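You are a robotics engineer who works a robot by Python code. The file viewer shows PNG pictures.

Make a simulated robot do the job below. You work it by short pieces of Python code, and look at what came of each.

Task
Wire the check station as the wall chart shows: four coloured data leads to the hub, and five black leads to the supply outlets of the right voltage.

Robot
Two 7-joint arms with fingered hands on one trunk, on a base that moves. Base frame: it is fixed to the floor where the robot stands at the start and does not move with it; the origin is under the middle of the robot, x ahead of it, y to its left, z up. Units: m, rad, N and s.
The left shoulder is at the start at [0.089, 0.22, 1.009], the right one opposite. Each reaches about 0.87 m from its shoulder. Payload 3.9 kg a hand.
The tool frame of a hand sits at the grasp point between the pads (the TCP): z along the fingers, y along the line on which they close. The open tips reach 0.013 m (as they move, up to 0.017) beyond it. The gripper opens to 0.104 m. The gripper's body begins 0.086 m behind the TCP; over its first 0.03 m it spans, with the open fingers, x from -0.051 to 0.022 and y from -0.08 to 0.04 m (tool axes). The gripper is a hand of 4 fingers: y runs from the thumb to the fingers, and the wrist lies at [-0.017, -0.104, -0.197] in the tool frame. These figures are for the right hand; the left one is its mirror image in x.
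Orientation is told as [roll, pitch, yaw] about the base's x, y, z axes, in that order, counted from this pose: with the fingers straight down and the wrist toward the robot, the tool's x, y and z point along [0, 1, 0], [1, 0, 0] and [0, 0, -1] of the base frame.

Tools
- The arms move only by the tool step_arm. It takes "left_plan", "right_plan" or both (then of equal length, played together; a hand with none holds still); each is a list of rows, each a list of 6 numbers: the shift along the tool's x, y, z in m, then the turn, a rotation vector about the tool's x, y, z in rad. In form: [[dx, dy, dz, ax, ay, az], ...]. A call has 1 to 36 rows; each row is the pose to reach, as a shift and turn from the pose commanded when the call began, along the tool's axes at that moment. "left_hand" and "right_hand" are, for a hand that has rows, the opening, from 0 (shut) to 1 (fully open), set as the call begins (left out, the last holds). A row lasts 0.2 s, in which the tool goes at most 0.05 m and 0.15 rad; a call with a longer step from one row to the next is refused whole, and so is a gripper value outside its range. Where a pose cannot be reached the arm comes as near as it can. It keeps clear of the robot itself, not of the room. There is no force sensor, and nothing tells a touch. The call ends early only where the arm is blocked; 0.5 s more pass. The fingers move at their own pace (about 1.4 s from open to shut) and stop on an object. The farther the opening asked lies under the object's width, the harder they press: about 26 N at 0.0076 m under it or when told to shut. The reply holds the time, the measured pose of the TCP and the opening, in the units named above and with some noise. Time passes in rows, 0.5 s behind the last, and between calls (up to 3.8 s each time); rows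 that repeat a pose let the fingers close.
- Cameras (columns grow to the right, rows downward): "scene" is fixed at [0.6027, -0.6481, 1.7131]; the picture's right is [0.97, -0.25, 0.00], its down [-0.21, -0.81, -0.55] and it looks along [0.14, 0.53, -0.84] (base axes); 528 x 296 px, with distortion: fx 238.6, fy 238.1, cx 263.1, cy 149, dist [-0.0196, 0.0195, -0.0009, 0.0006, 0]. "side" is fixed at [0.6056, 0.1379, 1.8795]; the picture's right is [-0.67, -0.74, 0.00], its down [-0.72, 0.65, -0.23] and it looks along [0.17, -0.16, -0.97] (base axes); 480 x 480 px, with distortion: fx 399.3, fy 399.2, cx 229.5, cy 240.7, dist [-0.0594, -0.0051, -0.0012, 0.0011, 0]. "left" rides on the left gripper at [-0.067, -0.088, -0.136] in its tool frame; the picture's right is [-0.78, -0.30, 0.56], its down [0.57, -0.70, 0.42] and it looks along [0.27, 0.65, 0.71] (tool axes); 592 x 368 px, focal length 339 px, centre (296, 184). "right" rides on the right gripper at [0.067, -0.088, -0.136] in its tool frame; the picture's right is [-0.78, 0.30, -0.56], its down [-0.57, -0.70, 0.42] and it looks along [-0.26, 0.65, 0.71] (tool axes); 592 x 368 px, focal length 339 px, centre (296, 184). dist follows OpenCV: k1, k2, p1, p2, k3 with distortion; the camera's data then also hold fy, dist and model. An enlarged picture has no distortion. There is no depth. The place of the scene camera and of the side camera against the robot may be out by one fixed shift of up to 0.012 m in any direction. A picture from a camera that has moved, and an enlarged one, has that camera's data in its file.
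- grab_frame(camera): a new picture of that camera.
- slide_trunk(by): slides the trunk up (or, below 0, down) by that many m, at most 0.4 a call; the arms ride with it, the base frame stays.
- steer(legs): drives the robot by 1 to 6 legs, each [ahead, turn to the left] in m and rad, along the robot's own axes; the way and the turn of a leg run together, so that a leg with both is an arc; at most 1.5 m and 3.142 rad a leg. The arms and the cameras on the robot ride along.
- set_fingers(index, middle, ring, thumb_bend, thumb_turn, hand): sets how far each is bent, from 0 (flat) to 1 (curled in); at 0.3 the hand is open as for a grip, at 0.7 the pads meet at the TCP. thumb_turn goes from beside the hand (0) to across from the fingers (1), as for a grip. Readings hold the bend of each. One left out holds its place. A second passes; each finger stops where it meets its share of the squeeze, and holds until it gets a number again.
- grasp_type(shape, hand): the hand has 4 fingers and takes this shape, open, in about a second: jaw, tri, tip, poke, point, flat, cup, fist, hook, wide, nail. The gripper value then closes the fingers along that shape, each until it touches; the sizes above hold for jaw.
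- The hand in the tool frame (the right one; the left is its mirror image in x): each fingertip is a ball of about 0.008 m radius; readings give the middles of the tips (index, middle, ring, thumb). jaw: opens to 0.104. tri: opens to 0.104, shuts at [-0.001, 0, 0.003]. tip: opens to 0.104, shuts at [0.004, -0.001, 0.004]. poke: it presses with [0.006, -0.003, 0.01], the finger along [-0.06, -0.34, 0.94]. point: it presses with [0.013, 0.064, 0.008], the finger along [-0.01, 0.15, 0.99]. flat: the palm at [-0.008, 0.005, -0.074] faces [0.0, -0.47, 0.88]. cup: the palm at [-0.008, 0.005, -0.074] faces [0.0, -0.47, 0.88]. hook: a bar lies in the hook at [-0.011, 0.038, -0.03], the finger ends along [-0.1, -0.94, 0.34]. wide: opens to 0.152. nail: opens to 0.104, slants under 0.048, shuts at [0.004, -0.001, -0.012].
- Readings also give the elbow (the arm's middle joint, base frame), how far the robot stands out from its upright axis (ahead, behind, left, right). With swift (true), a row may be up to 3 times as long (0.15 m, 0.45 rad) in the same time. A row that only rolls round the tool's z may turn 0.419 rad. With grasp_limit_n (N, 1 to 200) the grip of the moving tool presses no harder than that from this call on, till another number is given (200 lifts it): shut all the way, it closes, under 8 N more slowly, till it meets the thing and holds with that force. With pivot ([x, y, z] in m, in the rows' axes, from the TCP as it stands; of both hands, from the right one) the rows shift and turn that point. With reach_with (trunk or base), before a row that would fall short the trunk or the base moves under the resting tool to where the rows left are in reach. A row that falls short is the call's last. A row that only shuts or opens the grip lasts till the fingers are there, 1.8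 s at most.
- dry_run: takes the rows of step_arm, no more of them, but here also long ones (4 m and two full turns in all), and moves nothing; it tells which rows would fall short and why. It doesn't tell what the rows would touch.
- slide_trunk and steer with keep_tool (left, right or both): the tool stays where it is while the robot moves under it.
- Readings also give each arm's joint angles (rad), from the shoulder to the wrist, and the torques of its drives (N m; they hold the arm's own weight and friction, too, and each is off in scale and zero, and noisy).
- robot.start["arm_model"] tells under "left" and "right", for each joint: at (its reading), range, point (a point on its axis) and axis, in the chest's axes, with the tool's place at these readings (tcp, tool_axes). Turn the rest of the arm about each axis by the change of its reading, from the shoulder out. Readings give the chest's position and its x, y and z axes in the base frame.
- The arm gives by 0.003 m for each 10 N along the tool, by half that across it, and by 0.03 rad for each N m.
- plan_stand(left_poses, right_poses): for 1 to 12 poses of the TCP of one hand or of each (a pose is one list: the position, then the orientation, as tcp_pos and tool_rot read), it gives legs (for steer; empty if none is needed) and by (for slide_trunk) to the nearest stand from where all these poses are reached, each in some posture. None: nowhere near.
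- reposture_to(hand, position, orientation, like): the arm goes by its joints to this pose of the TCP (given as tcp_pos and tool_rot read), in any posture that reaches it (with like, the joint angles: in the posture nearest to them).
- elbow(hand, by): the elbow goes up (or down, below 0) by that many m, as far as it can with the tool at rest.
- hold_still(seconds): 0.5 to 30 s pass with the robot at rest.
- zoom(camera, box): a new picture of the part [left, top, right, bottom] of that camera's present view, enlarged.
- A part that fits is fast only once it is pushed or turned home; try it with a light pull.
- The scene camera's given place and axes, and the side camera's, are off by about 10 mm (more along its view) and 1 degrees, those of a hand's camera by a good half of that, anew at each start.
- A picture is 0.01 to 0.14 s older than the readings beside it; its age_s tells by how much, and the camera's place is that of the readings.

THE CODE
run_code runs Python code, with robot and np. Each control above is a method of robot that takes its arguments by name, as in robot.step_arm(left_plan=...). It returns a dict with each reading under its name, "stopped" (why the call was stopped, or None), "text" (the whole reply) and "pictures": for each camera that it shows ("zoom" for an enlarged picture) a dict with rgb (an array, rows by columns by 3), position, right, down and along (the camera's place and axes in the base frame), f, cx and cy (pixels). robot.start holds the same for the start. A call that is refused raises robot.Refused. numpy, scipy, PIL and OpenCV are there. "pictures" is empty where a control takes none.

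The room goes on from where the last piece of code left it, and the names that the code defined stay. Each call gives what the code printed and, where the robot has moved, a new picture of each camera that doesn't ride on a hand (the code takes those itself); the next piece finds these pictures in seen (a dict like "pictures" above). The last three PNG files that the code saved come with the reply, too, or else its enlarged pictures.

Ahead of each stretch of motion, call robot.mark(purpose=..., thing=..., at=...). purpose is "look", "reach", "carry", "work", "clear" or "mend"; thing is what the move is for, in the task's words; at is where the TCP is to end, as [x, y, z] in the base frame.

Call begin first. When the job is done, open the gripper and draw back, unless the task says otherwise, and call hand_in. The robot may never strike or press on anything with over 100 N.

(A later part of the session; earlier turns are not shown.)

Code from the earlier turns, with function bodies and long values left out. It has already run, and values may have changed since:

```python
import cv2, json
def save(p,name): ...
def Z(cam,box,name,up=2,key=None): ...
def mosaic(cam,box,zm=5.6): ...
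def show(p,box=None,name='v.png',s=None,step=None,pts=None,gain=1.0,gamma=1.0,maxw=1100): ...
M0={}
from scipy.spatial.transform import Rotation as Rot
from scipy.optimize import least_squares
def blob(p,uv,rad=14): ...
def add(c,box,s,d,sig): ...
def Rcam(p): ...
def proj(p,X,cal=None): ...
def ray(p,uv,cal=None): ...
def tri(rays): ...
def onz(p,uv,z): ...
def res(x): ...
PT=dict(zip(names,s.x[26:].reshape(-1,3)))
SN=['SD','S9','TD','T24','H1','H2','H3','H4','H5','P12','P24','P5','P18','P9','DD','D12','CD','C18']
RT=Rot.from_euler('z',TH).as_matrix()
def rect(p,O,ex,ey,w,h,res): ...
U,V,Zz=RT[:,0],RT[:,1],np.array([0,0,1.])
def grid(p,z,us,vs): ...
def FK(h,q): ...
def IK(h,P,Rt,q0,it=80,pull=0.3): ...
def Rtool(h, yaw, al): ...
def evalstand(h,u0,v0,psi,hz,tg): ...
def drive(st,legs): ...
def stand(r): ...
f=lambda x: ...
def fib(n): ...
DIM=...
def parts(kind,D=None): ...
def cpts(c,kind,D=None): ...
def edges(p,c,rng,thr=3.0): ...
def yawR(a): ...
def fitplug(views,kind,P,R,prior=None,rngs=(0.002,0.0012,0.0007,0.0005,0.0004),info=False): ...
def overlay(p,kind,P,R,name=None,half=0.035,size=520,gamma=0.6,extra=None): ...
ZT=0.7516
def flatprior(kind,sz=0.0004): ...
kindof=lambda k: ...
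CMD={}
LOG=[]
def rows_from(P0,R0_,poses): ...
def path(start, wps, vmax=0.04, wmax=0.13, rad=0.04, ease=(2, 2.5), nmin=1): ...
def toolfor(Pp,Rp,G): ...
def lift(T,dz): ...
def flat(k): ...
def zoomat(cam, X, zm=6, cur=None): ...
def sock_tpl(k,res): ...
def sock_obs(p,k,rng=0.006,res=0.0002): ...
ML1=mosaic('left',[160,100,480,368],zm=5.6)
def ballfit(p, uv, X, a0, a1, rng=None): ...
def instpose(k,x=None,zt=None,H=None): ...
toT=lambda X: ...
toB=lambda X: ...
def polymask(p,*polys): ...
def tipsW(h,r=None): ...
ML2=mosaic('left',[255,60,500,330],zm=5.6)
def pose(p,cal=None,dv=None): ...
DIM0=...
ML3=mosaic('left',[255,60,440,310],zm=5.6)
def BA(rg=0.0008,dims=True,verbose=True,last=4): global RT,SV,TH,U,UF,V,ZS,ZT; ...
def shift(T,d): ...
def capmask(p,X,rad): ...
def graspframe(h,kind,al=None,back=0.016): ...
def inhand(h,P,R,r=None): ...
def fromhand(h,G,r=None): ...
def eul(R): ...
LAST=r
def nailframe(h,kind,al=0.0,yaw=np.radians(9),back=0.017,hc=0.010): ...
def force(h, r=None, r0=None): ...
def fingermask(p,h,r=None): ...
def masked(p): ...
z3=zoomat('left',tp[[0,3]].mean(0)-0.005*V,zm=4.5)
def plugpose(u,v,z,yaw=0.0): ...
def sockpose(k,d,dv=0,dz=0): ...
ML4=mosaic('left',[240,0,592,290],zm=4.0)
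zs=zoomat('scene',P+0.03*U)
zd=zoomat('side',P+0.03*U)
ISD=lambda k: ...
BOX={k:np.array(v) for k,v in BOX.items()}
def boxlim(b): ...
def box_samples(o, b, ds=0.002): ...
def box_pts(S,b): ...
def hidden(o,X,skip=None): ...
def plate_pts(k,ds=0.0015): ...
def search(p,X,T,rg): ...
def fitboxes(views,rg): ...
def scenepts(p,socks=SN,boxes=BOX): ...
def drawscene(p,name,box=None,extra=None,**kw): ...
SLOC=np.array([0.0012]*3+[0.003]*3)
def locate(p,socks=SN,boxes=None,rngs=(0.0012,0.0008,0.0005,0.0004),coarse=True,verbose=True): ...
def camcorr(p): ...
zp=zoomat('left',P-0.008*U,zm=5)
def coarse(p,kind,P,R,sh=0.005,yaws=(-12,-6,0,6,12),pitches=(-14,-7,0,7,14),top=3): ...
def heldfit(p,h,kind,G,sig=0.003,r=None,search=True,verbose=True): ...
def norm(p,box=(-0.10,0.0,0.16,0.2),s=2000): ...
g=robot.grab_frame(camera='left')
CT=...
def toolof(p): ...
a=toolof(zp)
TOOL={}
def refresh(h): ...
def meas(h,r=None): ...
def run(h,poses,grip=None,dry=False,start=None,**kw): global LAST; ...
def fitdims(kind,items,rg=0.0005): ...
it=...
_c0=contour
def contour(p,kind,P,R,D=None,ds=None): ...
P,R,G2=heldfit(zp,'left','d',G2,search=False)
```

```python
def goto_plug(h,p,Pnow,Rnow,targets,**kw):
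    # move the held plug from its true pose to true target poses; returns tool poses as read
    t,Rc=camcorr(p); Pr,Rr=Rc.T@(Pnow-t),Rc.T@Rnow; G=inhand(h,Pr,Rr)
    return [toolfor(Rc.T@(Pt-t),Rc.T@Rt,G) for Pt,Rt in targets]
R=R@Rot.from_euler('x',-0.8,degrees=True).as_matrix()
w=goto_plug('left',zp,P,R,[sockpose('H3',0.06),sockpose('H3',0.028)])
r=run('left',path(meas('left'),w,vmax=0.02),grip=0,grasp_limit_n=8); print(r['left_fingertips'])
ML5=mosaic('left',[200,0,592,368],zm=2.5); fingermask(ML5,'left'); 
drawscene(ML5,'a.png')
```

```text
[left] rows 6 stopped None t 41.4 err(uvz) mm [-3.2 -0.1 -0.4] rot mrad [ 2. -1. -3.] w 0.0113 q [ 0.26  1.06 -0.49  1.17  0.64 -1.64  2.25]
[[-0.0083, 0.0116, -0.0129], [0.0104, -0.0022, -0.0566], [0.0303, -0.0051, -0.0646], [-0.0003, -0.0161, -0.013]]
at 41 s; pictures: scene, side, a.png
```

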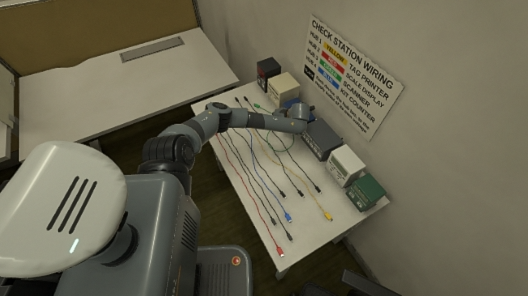

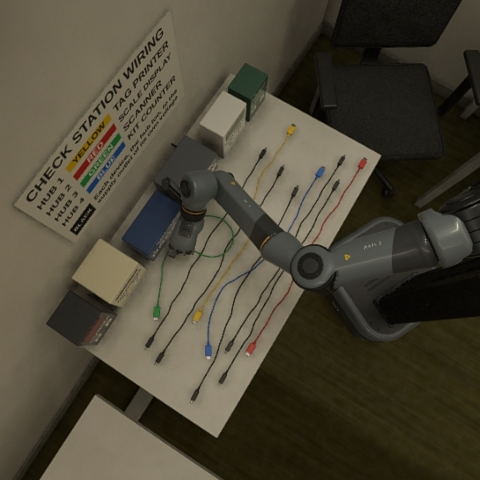

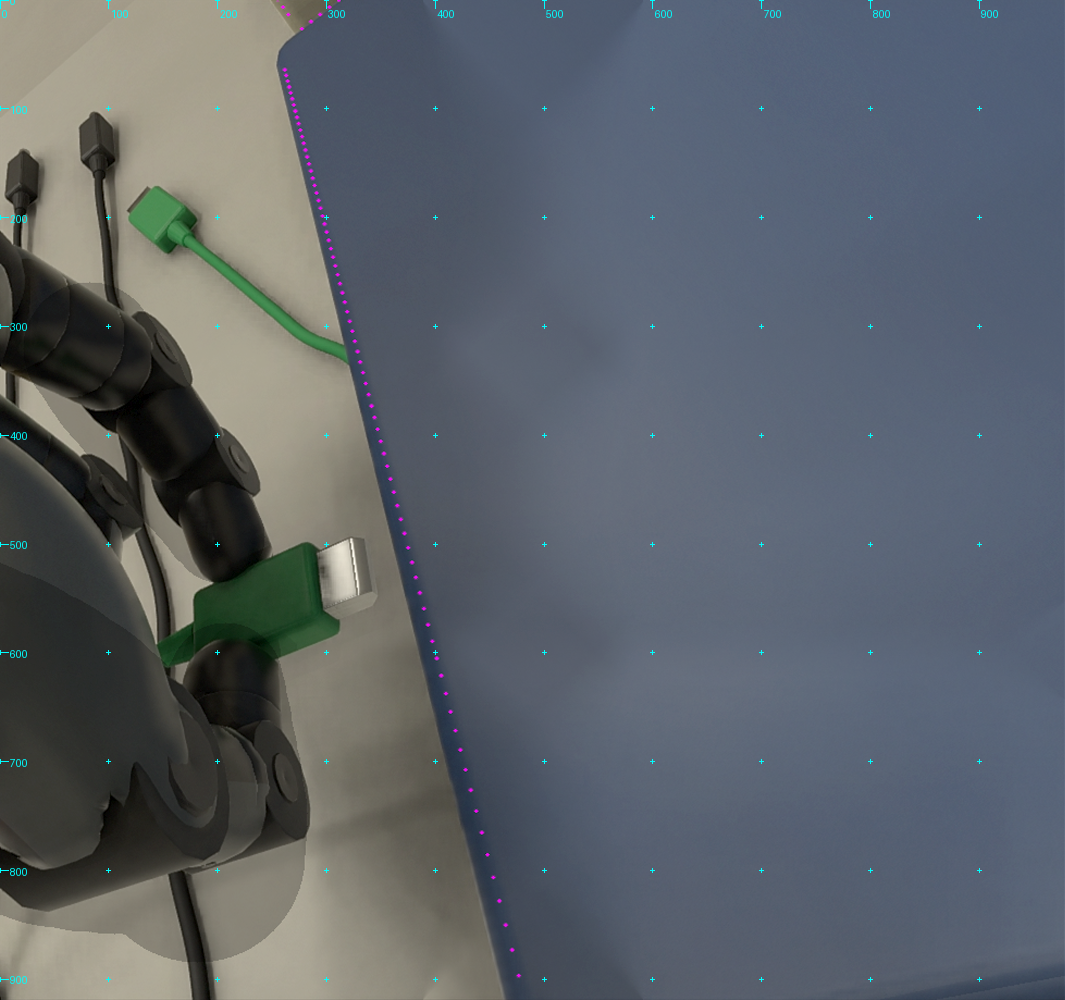

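```python
STATIC={k:instpose(k) for k in ('K1L','K2L','K3L','K4L','K5L','YL','BL','RL')}
def locate(p,socks=SN,boxes=None,rngs=(0.0012,0.0008,0.0005,0.0004),coarse=True,verbose=True,plugs=(),sloc=None):
    boxes=boxes or BOX; dv=p.get('dv',np.zeros(6)).copy(); p['dv']=dv; SL=SLOC if sloc is None else sloc
    def pj(X,dv):
        o,R=pose(p,dv=dv); q=(X-o)@R; return np.array([p['cx'],p['cy']])+p['f']*q[...,:2]/q[...,2:3]
    if coarse:
        o=pose(p)[0]; ob=[]
        for k in socks:
            d=PT[k]-o; g=(d@U)/np.linalg.norm(d)
            if g<0.1 or d@pose(p)[1][:,2]<0.03 or np.linalg.norm(d)>0.6: continue
            uv,q=sock_obs(p,k,rng=0.009)
            if q>0.7 and not('mask' in p and p['mask'][int(np.clip(uv[1],0,p['mask'].shape[0]-1)),int(np.clip(uv[0],0,p['mask'].shape[1]-1))]): ob.append((PT[k],uv,p['f']/np.linalg.norm(d),k,q))
        if ob:
            s=least_squares(lambda x:np.r_[np.concatenate([(pj(X,x)-uv)/(0.0002*sc) for X,uv,sc,_,_ in ob]),x/SL],dv,x_scale=1e-3,loss='soft_l1'); p['dv']=s.x
            if verbose: print(' coarse',[(o_[3],round(o_[4],2)) for o_ in ob],np.round(s.x*1e3,1))
    for rg in rngs:
        X,T,W=scenepts(p,socks,boxes); e,n,ok,sc=search(p,X,T,rg); Xb=toB(X[ok]); e,n,sg=e[ok],n[ok],np.maximum(0.5,(W*sc)[ok]); cs=1.5*max(1,rg/0.0006)
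        for k in plugs:
            Pk,Rk=STATIC[k]; c,s_=contour(p,kindof(k),Pk,Rk); e2,ok2=edges(p,c,max(2,rg*s_*1.5))
            Xb=np.vstack([Xb,Pk+cpts(c[ok2],kindof(k))@Rk.T]); e=np.vstack([e,e2[ok2]]); n=np.vstack([n,c[ok2,6:8]]); sg=np.r_[sg,np.full(ok2.sum(),max(1,0.0004*s_))]
        def f(x):
            r=((pj(Xb,x)-e)*n).sum(1)/sg; return np.r_[0.4*np.sign(r)*cs*np.sqrt(np.log1p((r/cs)**2)),x/SL]
        s=least_squares(f,p['dv'],x_scale=1e-3,max_nfev=30); p['dv']=s.x
    p['cov']=np.linalg.inv(s.jac.T@s.jac)
    if verbose: print(' locate n',len(sg),'med %.2f'%(np.median(np.abs(s.fun[:-6]))/0.4 if len(sg) else -1),'dv',np.round(s.x*1e3,1),'sd',np.round(np.sqrt(np.diag(p['cov']))*1e3,1),'| at plug (uvz)',np.round(possd(p)*1e3,2))
def possd(p,X=None):
    h=p['cam']; Pt,Rt=toolof(p); X=Pt+Rt@np.array([0.025*(1 if h=='right' else -1),0,-0.008]) if X is None else X
    o,R=pose(p); q=(X-o)@R; J=RT.T@R@np.hstack([np.eye(3),-np.array([[0,-q[2],q[1]],[q[2],0,-q[0]],[-q[1],q[0],0]])]); return np.sqrt(np.diag(J@p['cov']@J.T))
ML5=mosaic('left',[195,0,592,368],zm=3.4); fingermask(ML5,'left')
locate(ML5,socks=[],coarse=False,rngs=(0.002,0.0012,0.0008,0.0005),plugs=['K1L','K2L'])
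ex=np.vstack([STATIC[k][0]+cpts(contour(ML5,'k',*STATIC[k])[0],'k')@STATIC[k][1].T for k in('K1L','K2L')])
drawscene(ML5,'a.png',extra=ex[::2])
zp=zoomat('left',fromhand('left',G2)[0]-0.008*U,zm=5); fingermask(zp,'left'); zp['dv']=ML5['dv']; P,R,G3=heldfit(zp,'left','d',G2)
show(ML5,box=[800,1050,1350,1251],name='b.png',gamma=1.0,gain=1.8)
X,T,W=scenepts(ML5,[]); uv=proj(ML5,toB(X)); print(X[(uv[:,0]>700)&(uv[:,0]<1400)&(uv[:,1]>0)&(uv[:,1]<1300)][:3])
print(proj(ML5,toB([[0.92,-0.263,0.835],[0.95,-0.263,0.835],[0.98,-0.263,0.835]])),toT(pose(ML5)[0]))
```

```text
locate n 228 med 0.21 dv [ 1.4 -0.7 -0.9 -1.  -0.4 -2.4] sd [0.2 0.6 0.9 1.4 1.2 1.9] | at plug (uvz) [0.25 0.86 0.5 ]
 plug true [ 0.8746 -0.1825  0.7904] [-0.3 -0.3 -2.7] n 153 / 218 inl 0.92 sd [ 0.3  0.2  0.5 17.7  6.4  4.6] | shift in hand [-0.5 -0.7  0. ] [-1.4 -0.2 -2.5] | read->true [ 1.7 -0.3  0.1]
[]
[[ 884.2021 1313.3824]
 [1517.0889 1196.9744]
 [2521.0605 1012.3121]] [ 0.9394 -0.268   0.9165]
at 41 s; pictures: a.png, b.png
```

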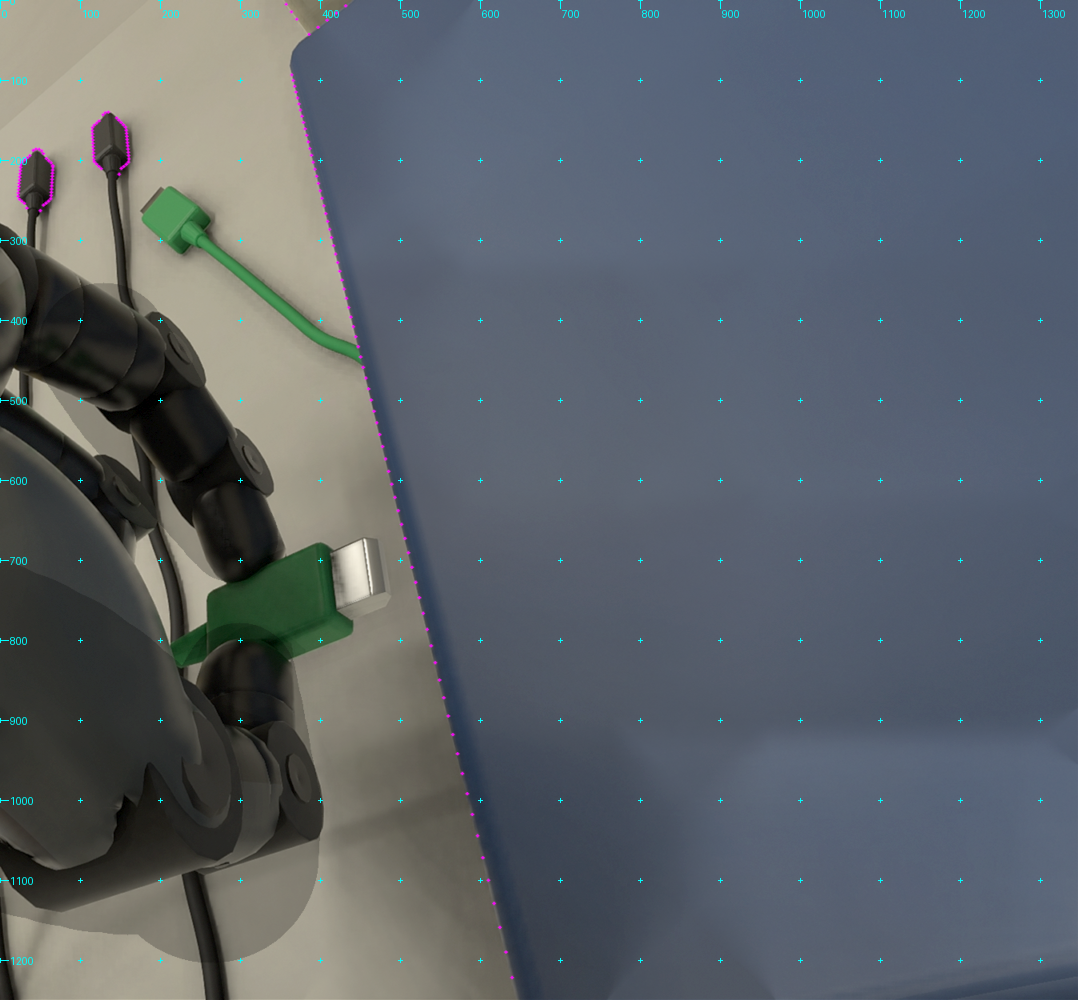

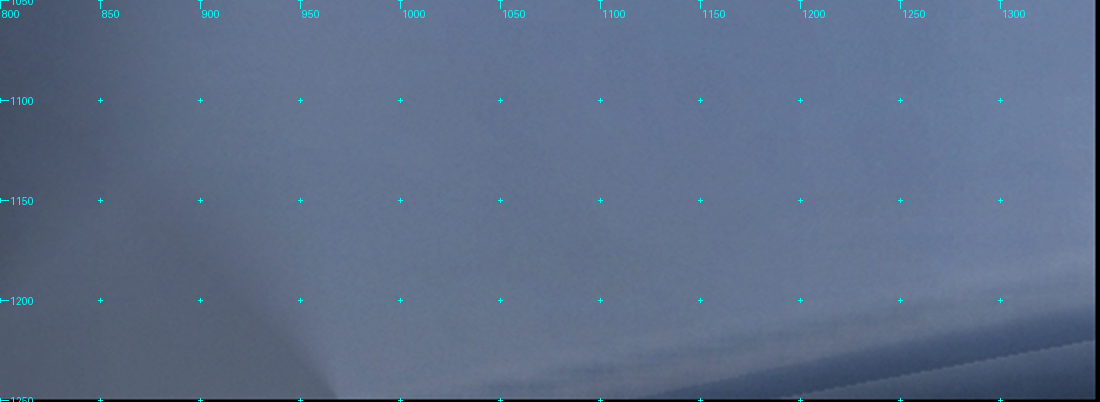

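```python
zd4,zs4=zd,zs
zd5=zoomat('side',meas('left')[0]+0.1*Zz-0.03*V)
show(zd4,box=[290,140,430,290],name='a.png',gamma=0.7,s=6); show(zs4,box=[165,65,255,130],name='b.png',gamma=0.7,s=10); show(zd5,name='c.png',gamma=0.7,s=2)
```

```text
at 41 s; pictures: a.png, b.png, c.png
```

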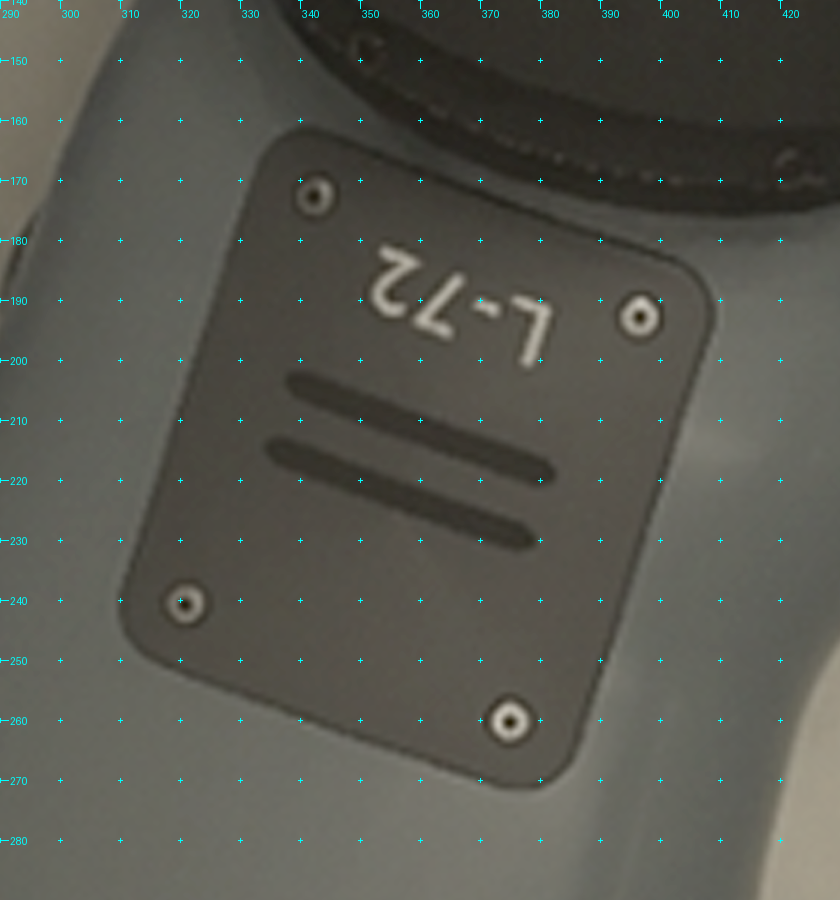

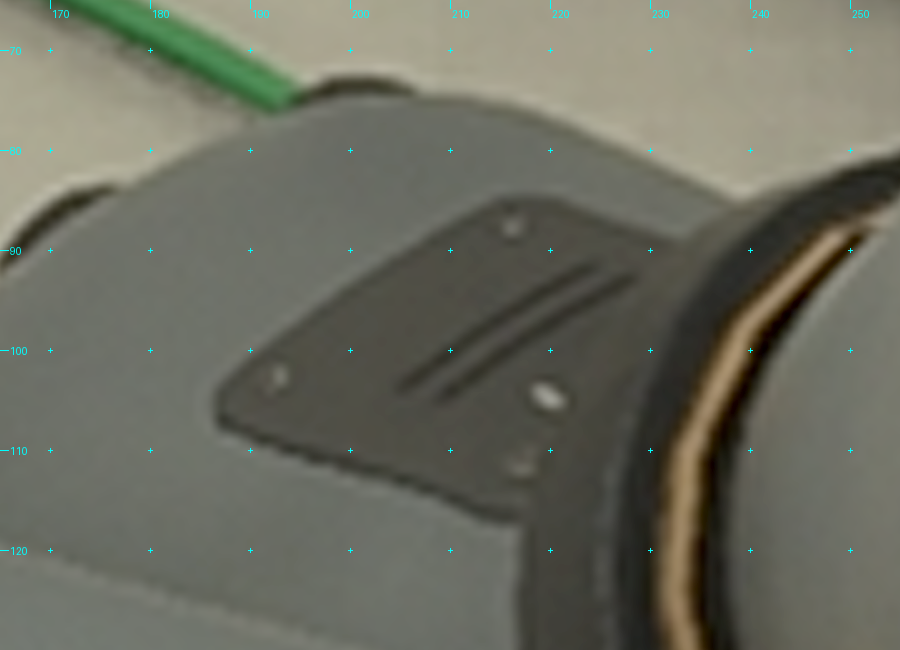

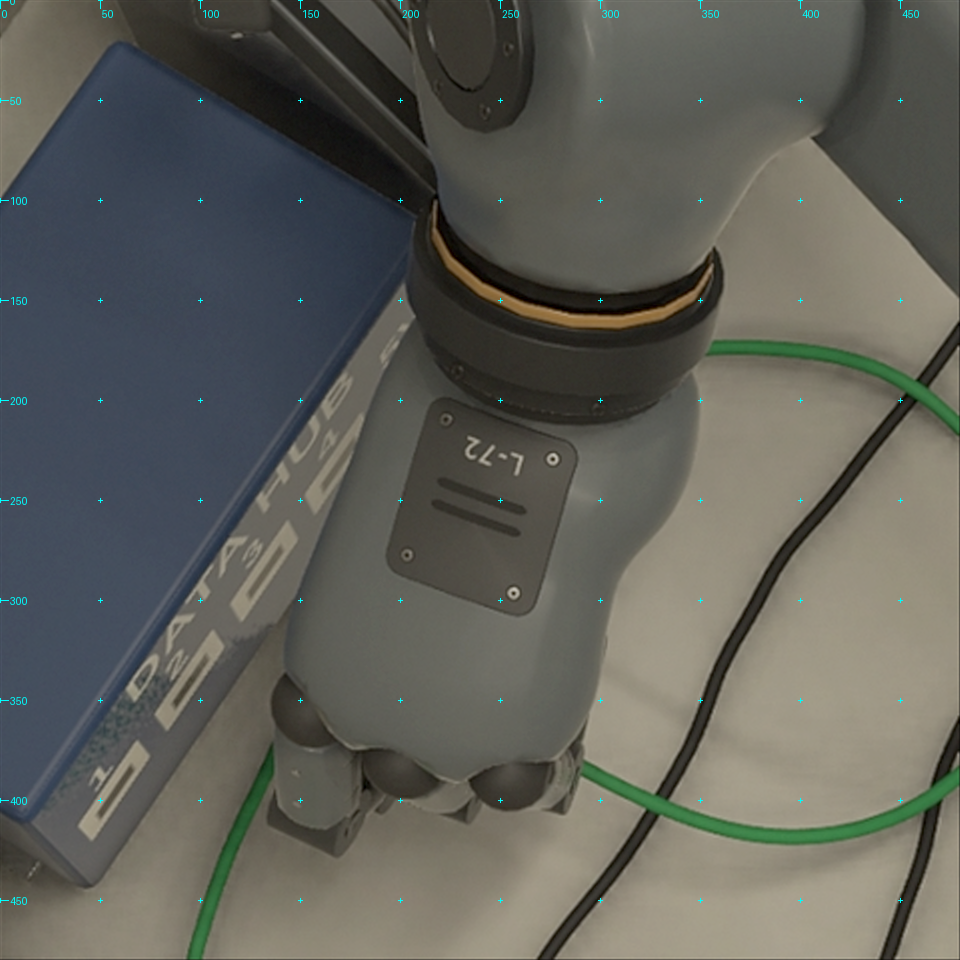

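```python
def truetool(p,dv=None):
    o0,Ra=pose(p,dv=np.zeros(6)); o1,Rb=pose(p,dv=dv); Rc=Rb@Ra.T; P,R=toolof(p); return o1+Rc@(P-o0),Rc@R
sd_=[(320.9,240.6),(374.8,260.1),(396.6,192.7)]; sc_=[(216.2,87.5),(192.6,102.7),(217,111.5)]
X=np.array([tri([ray(zd4,a),ray(zs4,b)]) for a,b in zip(sd_,sc_)]); print([np.round(proj(zs4,x)-b,1) for x,b in zip(X,sc_)])
X=np.array([ray(zd4,a)[0]+ray(zd4,a)[1]*((x-ray(zd4,a)[0])@ray(zd4,a)[1]) for a,x in zip(sd_,X)])
Pt,Rt=truetool(ML4); Xt=(X-Pt)@Rt; print(Xt,np.linalg.norm(Xt[0]-Xt[1]),np.linalg.norm(Xt[2]-Xt[1]))
ex=Xt[1]-Xt[0]; ex/=np.linalg.norm(ex); ey=Xt[2]-Xt[1]; ey-=ex*(ex@ey); ey/=np.linalg.norm(ey); cc=(Xt[0]+Xt[2])/2; print(cc,ex,ey)
def platerect(z,Pt,Rt,F,m=0.0,res=0.0002):
    c,ex,ey=F; w,h=0.030+2*m,0.036+2*m
    im=rect(z,Pt+Rt@(c-ex*w/2-ey*h/2),Rt@ex,Rt@ey,w+res/2,h+res/2,res).astype(np.float32).mean(2); im=np.log(im+10)
    return cv2.GaussianBlur(im,(0,0),1.5)-cv2.GaussianBlur(im,(0,0),8)
FID={'left':((cc,ex,ey),platerect(zd4,Pt,Rt,(cc,ex,ey)))}
def fidobs(p,z=None):
    h=p['cam']
    if h not in FID: return None
    F,T=FID[h]; Pt,Rt=truetool(p); z=z or zoomat('side',Pt+Rt@F[0]); im=platerect(z,Pt,Rt,F,m=0.006); m=cv2.matchTemplate(im,T,cv2.TM_CCOEFF_NORMED); j,i=np.unravel_index(m.argmax(),m.shape)
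    if not(0<i<m.shape[1]-1 and 0<j<m.shape[0]-1) or m[j,i]<0.45: print(' marker not seen',m.max()); return None
    di=0.5*(m[j,i-1]-m[j,i+1])/(m[j,i-1]-2*m[j,i]+m[j,i+1]); dj=0.5*(m[j-1,i]-m[j+1,i])/(m[j-1,i]-2*m[j,i]+m[j+1,i])
    d=Rt@(F[1]*(i+di-30)+F[2]*(j+dj-30))*0.0002; X=Pt+Rt@F[0]; o,dr=ray(z,proj(z,X+d)); e=o+dr*(X[2]-o[2])/dr[2]-X
    print(' marker q %.2f says uv shift'%m[j,i],np.round(toT(e)[:2]*1e3,2)); return (o,dr,F[0])
def fuse(p,fo,sig=0.0003):
    if fo is None: return
    o,dr,c=fo; Li=np.linalg.cholesky(np.linalg.inv(p['cov'])).T; d0=p['dv'].copy()
    def f(x):
        Pt,Rt=truetool(p,x); return np.r_[Li@(x-d0),np.cross(Pt+Rt@c-o,dr)/sig]
    s=least_squares(f,d0,x_scale=1e-3); p['dv']=s.x; p['cov']=np.linalg.inv(s.jac.T@s.jac); print(' fused dv',np.round(s.x*1e3,1),'at plug sd',np.round(possd(p)*1e3,2))
fo=fidobs(ML5,zd5); fuse(ML5,fo); zp['dv']=ML5['dv']; P,R,G3=heldfit(zp,'left','d',G3,search=False)
```

```text
[array([ 0.1, -0. ]), array([-0.1,  0. ]), array([ 0.2, -0. ])]
[[ 0.0033 -0.0021 -0.1133]
 [ 0.0276 -0.0019 -0.1138]
 [ 0.0277 -0.0282 -0.1295]] 0.024298722243898667 0.030624153451460544
[ 0.0155 -0.0152 -0.1214] [ 0.9997  0.0078 -0.0218] [-0.0045 -0.858  -0.5135]
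 marker q 0.97 says uv shift [-0.09  0.85]
 fused dv [ 1.4 -1.1 -0.3 -1.6 -1.1 -2. ] at plug sd [0.16 0.28 0.29]
 plug true [ 0.8745 -0.1819  0.7903] [-0.2 -0.4 -2.7] n 147 / 218 inl 0.97 sd [ 0.3  0.2  0.5 17.9  6.4  4.7] | shift in hand [ 0.1 -0.1  0.1] [ 0.2 -0.2 -0. ] | read->true [ 1.5  0.4 -0.1]
at 41 s; pictures: none, as the robot has not moved
```

```python
def check(h,kind,G,socks=(),plugs=(),box=None,zm=2.5,rngs=(0.002,0.0012,0.0008,0.0005),fit=True,search=False,name='a.png',coarse=False):
    box=box or ([195,0,592,368] if h=='left' else [0,0,397,368])
    p=mosaic(h,box,zm=zm); fingermask(p,h); locate(p,socks=list(socks),coarse=coarse,rngs=rngs,plugs=plugs); fuse(p,fidobs(p))
    t,Rc=camcorr(p); P,R=fromhand(h,G); zp=zoomat(h,P-0.01*R[:,0],zm=5); zp['dv']=p['dv']; fingermask(zp,h)
    P,R=t+Rc@P,Rc@R
    if fit: P,R,G=heldfit(zp,h,kind,G,search=search)
    else: print(' plug (held as before)',toT(P),eul(R))
    if name: overlay(zp,kind,P,R,half=0.028,size=700,name=name)
    return p,zp,P,R,G
_e0=edges
def edges(p,c,rng,thr=3.0):
    e,ok=_e0(p,c,rng,thr); return e,ok
_c1=contour
def contour(p,kind,P,R,D=None,ds=None):
    c,sc=_c1(p,kind,P,R,D,ds)
    if p['cam'] in('left','right') and toT(P)[0]>0.84 and P[2]>0.77:
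        X=toT(P+cpts(c,kind,D)@R.T); v=~hidden(toT(pose(p)[0]),X+[0.0003,0,0])
        if v.sum()>8: c=c[v]
    return c,sc
w=goto_plug('left',zp,P,R,[sockpose('H3',0.013)])
r=run('left',path(meas('left'),w,vmax=0.008,ease=(1,1.5)))
p6,zp,P,R,G4=check('left','d',G3,plugs=['K1L','K2L'],fit=False); drawscene(p6,'b.png')
```

```text
[left] rows 4 stopped None t 42.7 err(uvz) mm [ 1.3 -0.9 -1.6] rot mrad [-4. -5.  3.] w 0.0113 q [ 0.38  1.   -0.53  1.    0.64 -1.62  2.22]
 locate n 204 med 0.18 dv [-0.3 -1.  -0.2 -0.2  2.5 -0.2] sd [0.2 0.5 0.4 1.3 1.  2. ] | at plug (uvz) [0.11 0.47 0.19]
 marker q 0.97 says uv shift [-0.25  1.22]
 fused dv [-0.2 -1.7  0.5 -1.2  2.2 -0.4] at plug sd [0.11 0.26 0.16]
 plug (held as before) [ 0.8925 -0.1806  0.7889] [-0.3 -0.4  0. ]
at 43 s; pictures: scene, side, a.png, b.png
```

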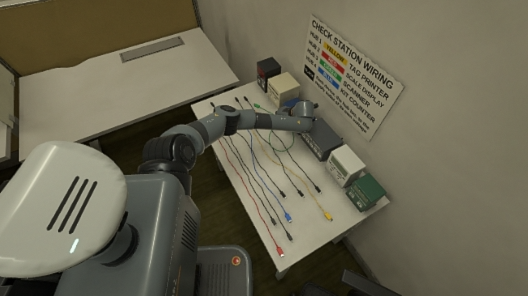

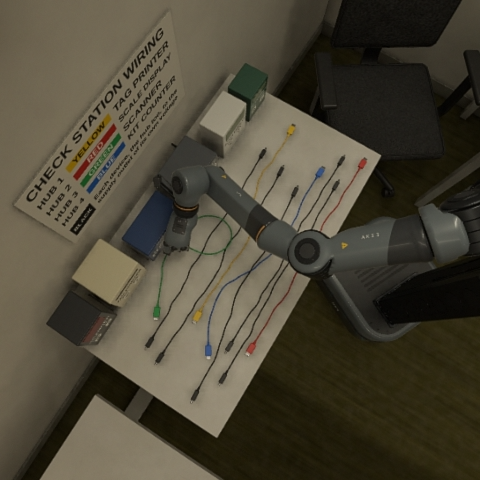

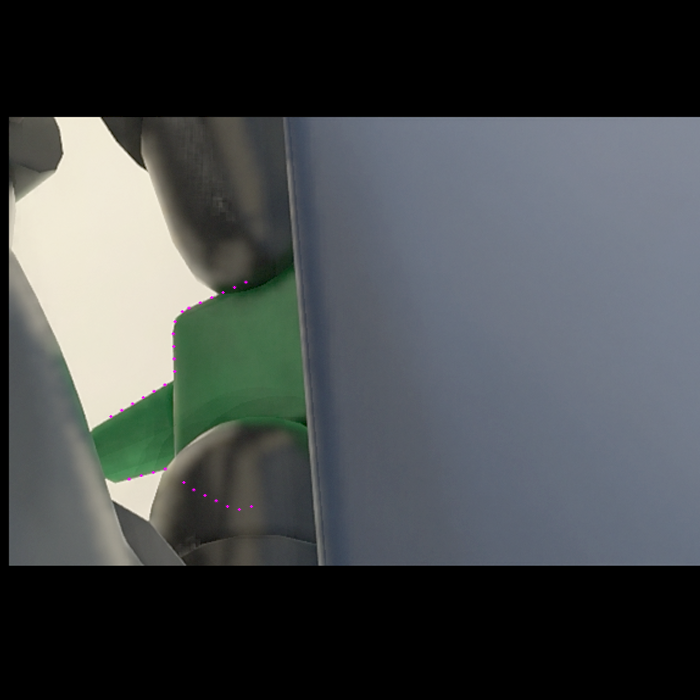

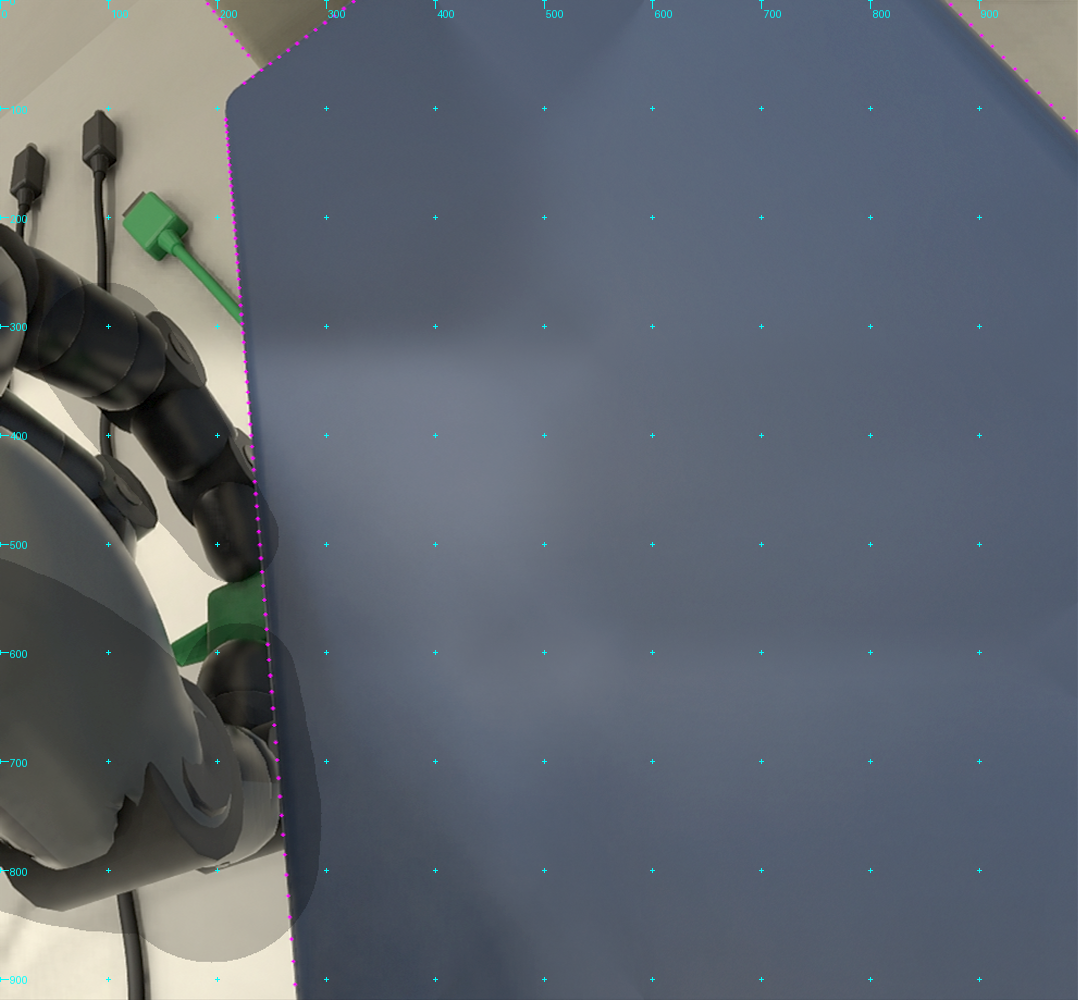

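```python
robot.mark(purpose='work',thing='green data lead',at=[float(v) for v in toolfor(PT['H3'],RT,G4)[0]])
rf=LAST
w=goto_plug('left',zp,P,R,[sockpose('H3',d) for d in(0.0115,0.009,0.006,0.003)])
r=run('left',w); print('force',force('left',r,rf),r['left_fingertips'])
p7,zp,P,R,G4=check('left','d',G3,plugs=['K1L','K2L'],fit=False); drawscene(p7,'b.png')
```

```text
[left] rows 4 stopped None t 44.0 err(uvz) mm [-2.3  2.   0.2] rot mrad [-1.  2.  2.] w 0.0113 q [ 0.44  0.98 -0.56  0.91  0.63 -1.61  2.19]
force [ 5.5  0.6 -0.8] [[-0.0083, 0.0116, -0.0129], [0.0104, -0.0022, -0.0566], [0.0303, -0.0051, -0.0646], [0.0004, -0.0161, -0.0129]]
 locate n 206 med 0.20 dv [ 0.3 -0.1 -0.6 -0.1  2.  -0.7] sd [0.2 0.4 0.3 1.3 1.  2. ] | at plug (uvz) [0.1  0.42 0.19]
 marker q 0.95 says uv shift [-0.37  1.23]
 fused dv [ 0.4 -0.8  0.1 -1.1  1.7 -1.3] at plug sd [0.1  0.25 0.16]
 plug (held as before) [ 0.9003 -0.1798  0.7897] [0.  0.1 0.1]
at 44 s; pictures: scene, side, a.png, b.png
```

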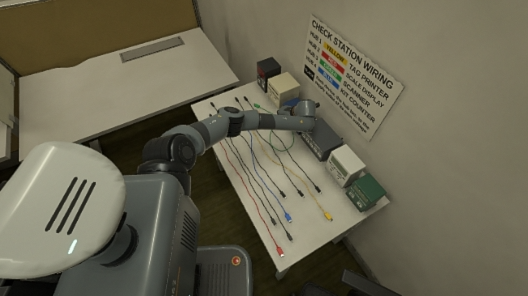

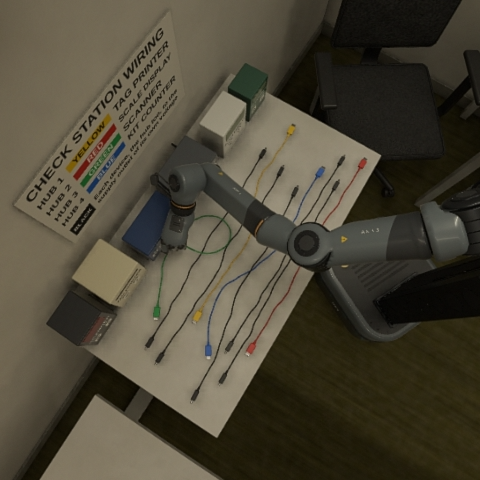

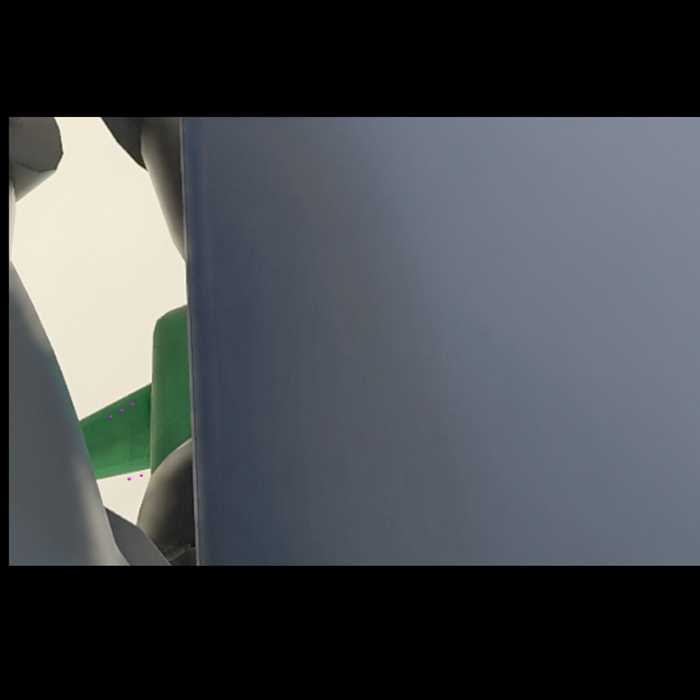

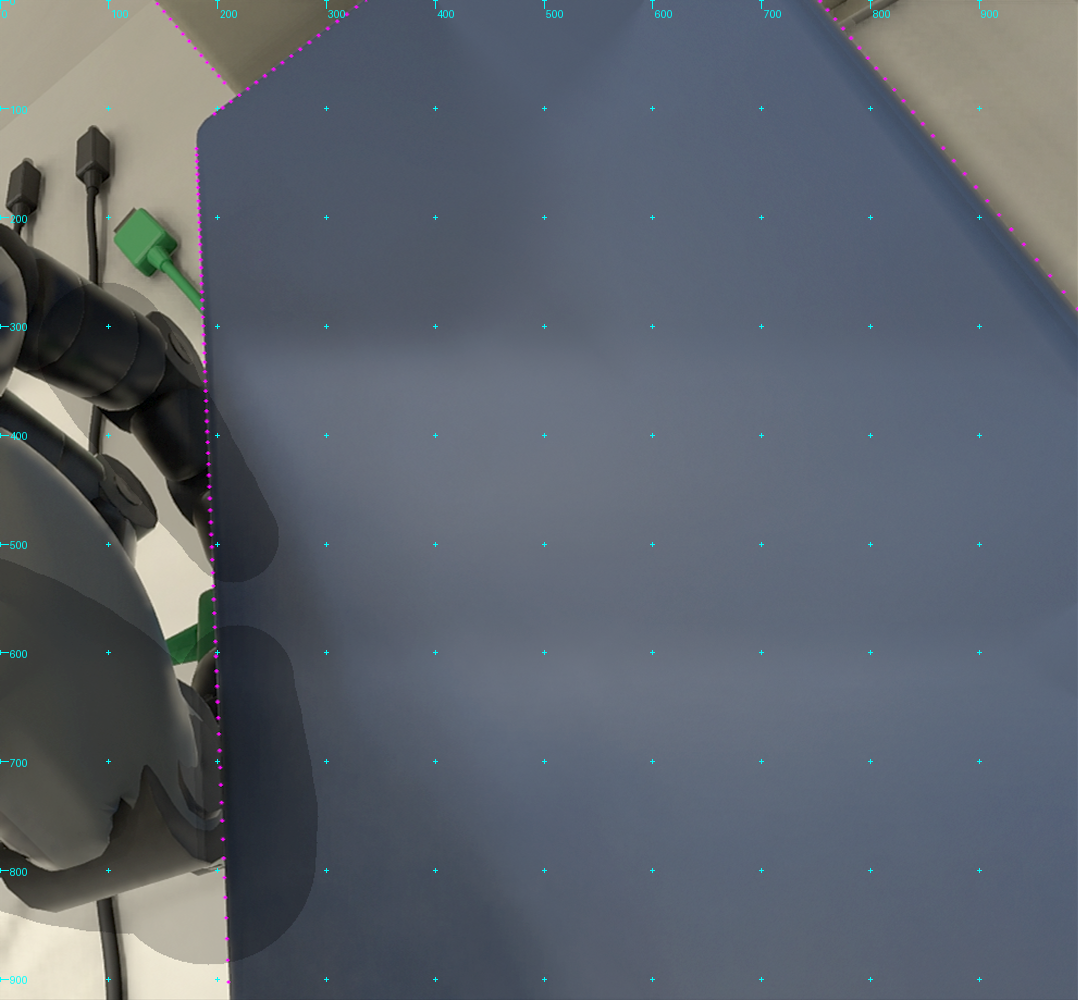

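```python
C=CMD['left']
r=run('left',[C,C,shift(C,[0.002,-0.0004,0]),shift(C,[0.004,-0.0008,0])],start=C,grip=0,grasp_limit_n=14); print('force',force('left',r,rf),r['left_fingertips'])
p8,zp,P,R,G4=check('left','d',G3,plugs=['K1L','K2L'],fit=False); drawscene(p8,'b.png')
zs=zoomat('scene',PT['H3']); show(zs,name='c.png',gamma=0.55,s=2)
```

```text
[left] rows 4 stopped None t 45.3 err(uvz) mm [-4.   4.4 -0.8] rot mrad [0. 2. 4.] w 0.0100 q [ 0.46  0.97 -0.57  0.88  0.63 -1.6   2.18]
force [ 9.6 -1.3 -1. ] [[-0.0074, 0.0115, -0.0111], [0.0104, -0.0022, -0.0566], [0.0303, -0.0051, -0.0646], [0.0024, -0.0156, -0.0129]]
 locate n 195 med 0.36 dv [-0.1 -0.7  0.8  1.  -0.2  0.8] sd [0.2 0.4 0.4 1.3 1.  2. ] | at plug (uvz) [0.13 0.46 0.21]
 marker q 0.96 says uv shift [ 0.91 -1.92]
 fused dv [-0.2  0.2 -0.4  2.  -0.   2.3] at plug sd [0.12 0.26 0.17]
 plug (held as before) [ 0.9018 -0.1787  0.7892] [0.1 0.3 0.1]
at 45 s; pictures: scene, side, a.png, b.png, c.png
```

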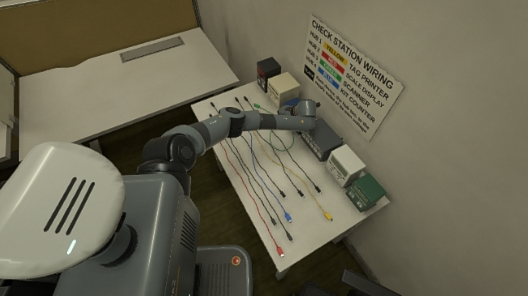

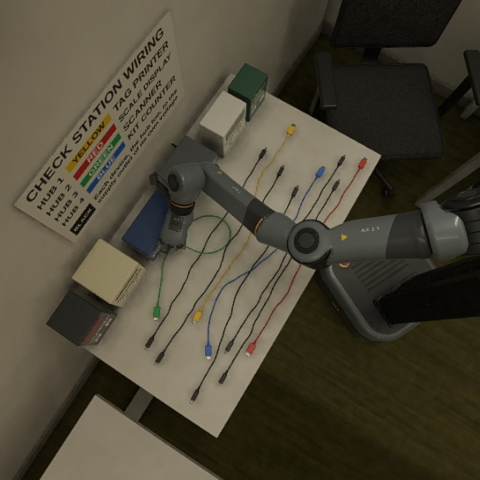

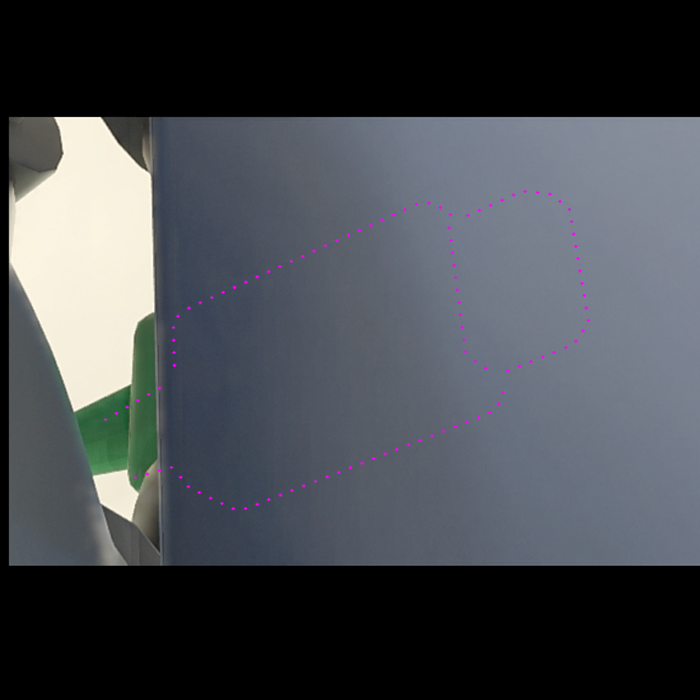

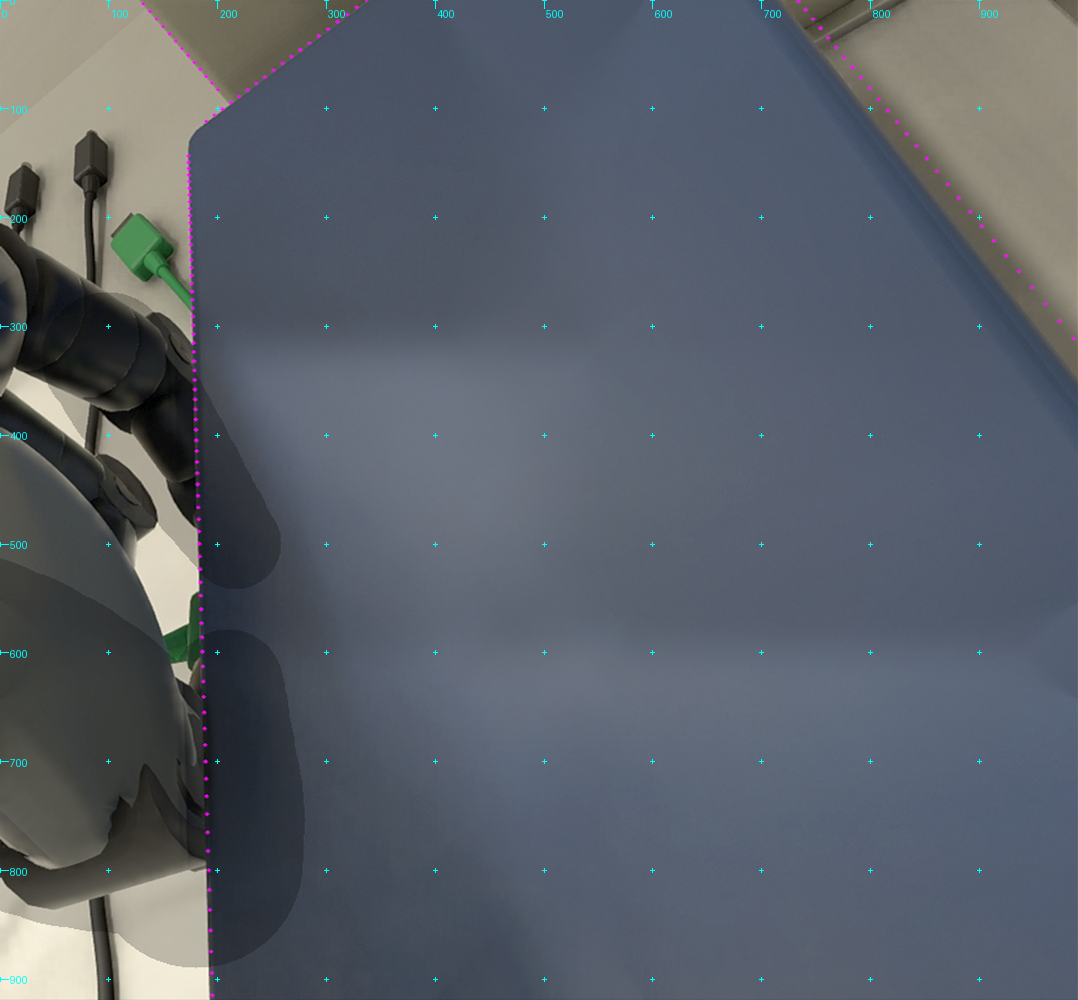

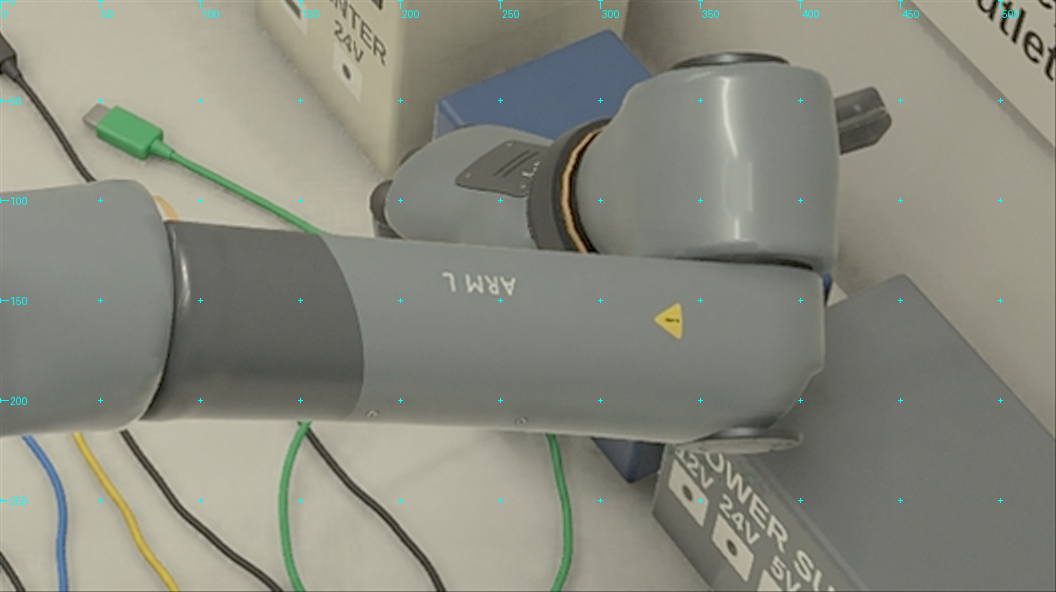

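```python
def hidden(o,X,skip=None,m=0.001):
    h=np.zeros(len(X),bool)
    for k,b in BOX.items():
        if k==skip: continue
        lo,hi=boxlim(b); lo=lo-m; hi=hi+m; d=X-o; d[np.abs(d)<1e-9]=1e-9
        t0=(lo-o)/d; t1=(hi-o)/d; tn=np.minimum(t0,t1).max(1); tf=np.maximum(t0,t1).min(1); h|=(tn<tf)&(tf>0)&(tn<1)
    return h
contour=_c1
zq=zoomat('left',P-0.03*U,zm=6); zq['dv']=p8['dv']
c=proj(zq,P-0.03*U); show(zq,box=[c[0]-120,c[1]-130,c[0]+80,c[1]+110],name='a.png',gamma=0.6)
zq7=p7; c=proj(p7,P-0.03*U); show(p7,box=[c[0]-50,c[1]-54,c[0]+34,c[1]+46],name='b.png',gamma=0.6,s=8)
print(toT(pose(zq)[0]))
```

```text
[ 0.9725 -0.2615  0.9138]
at 45 s; pictures: a.png, b.png
```

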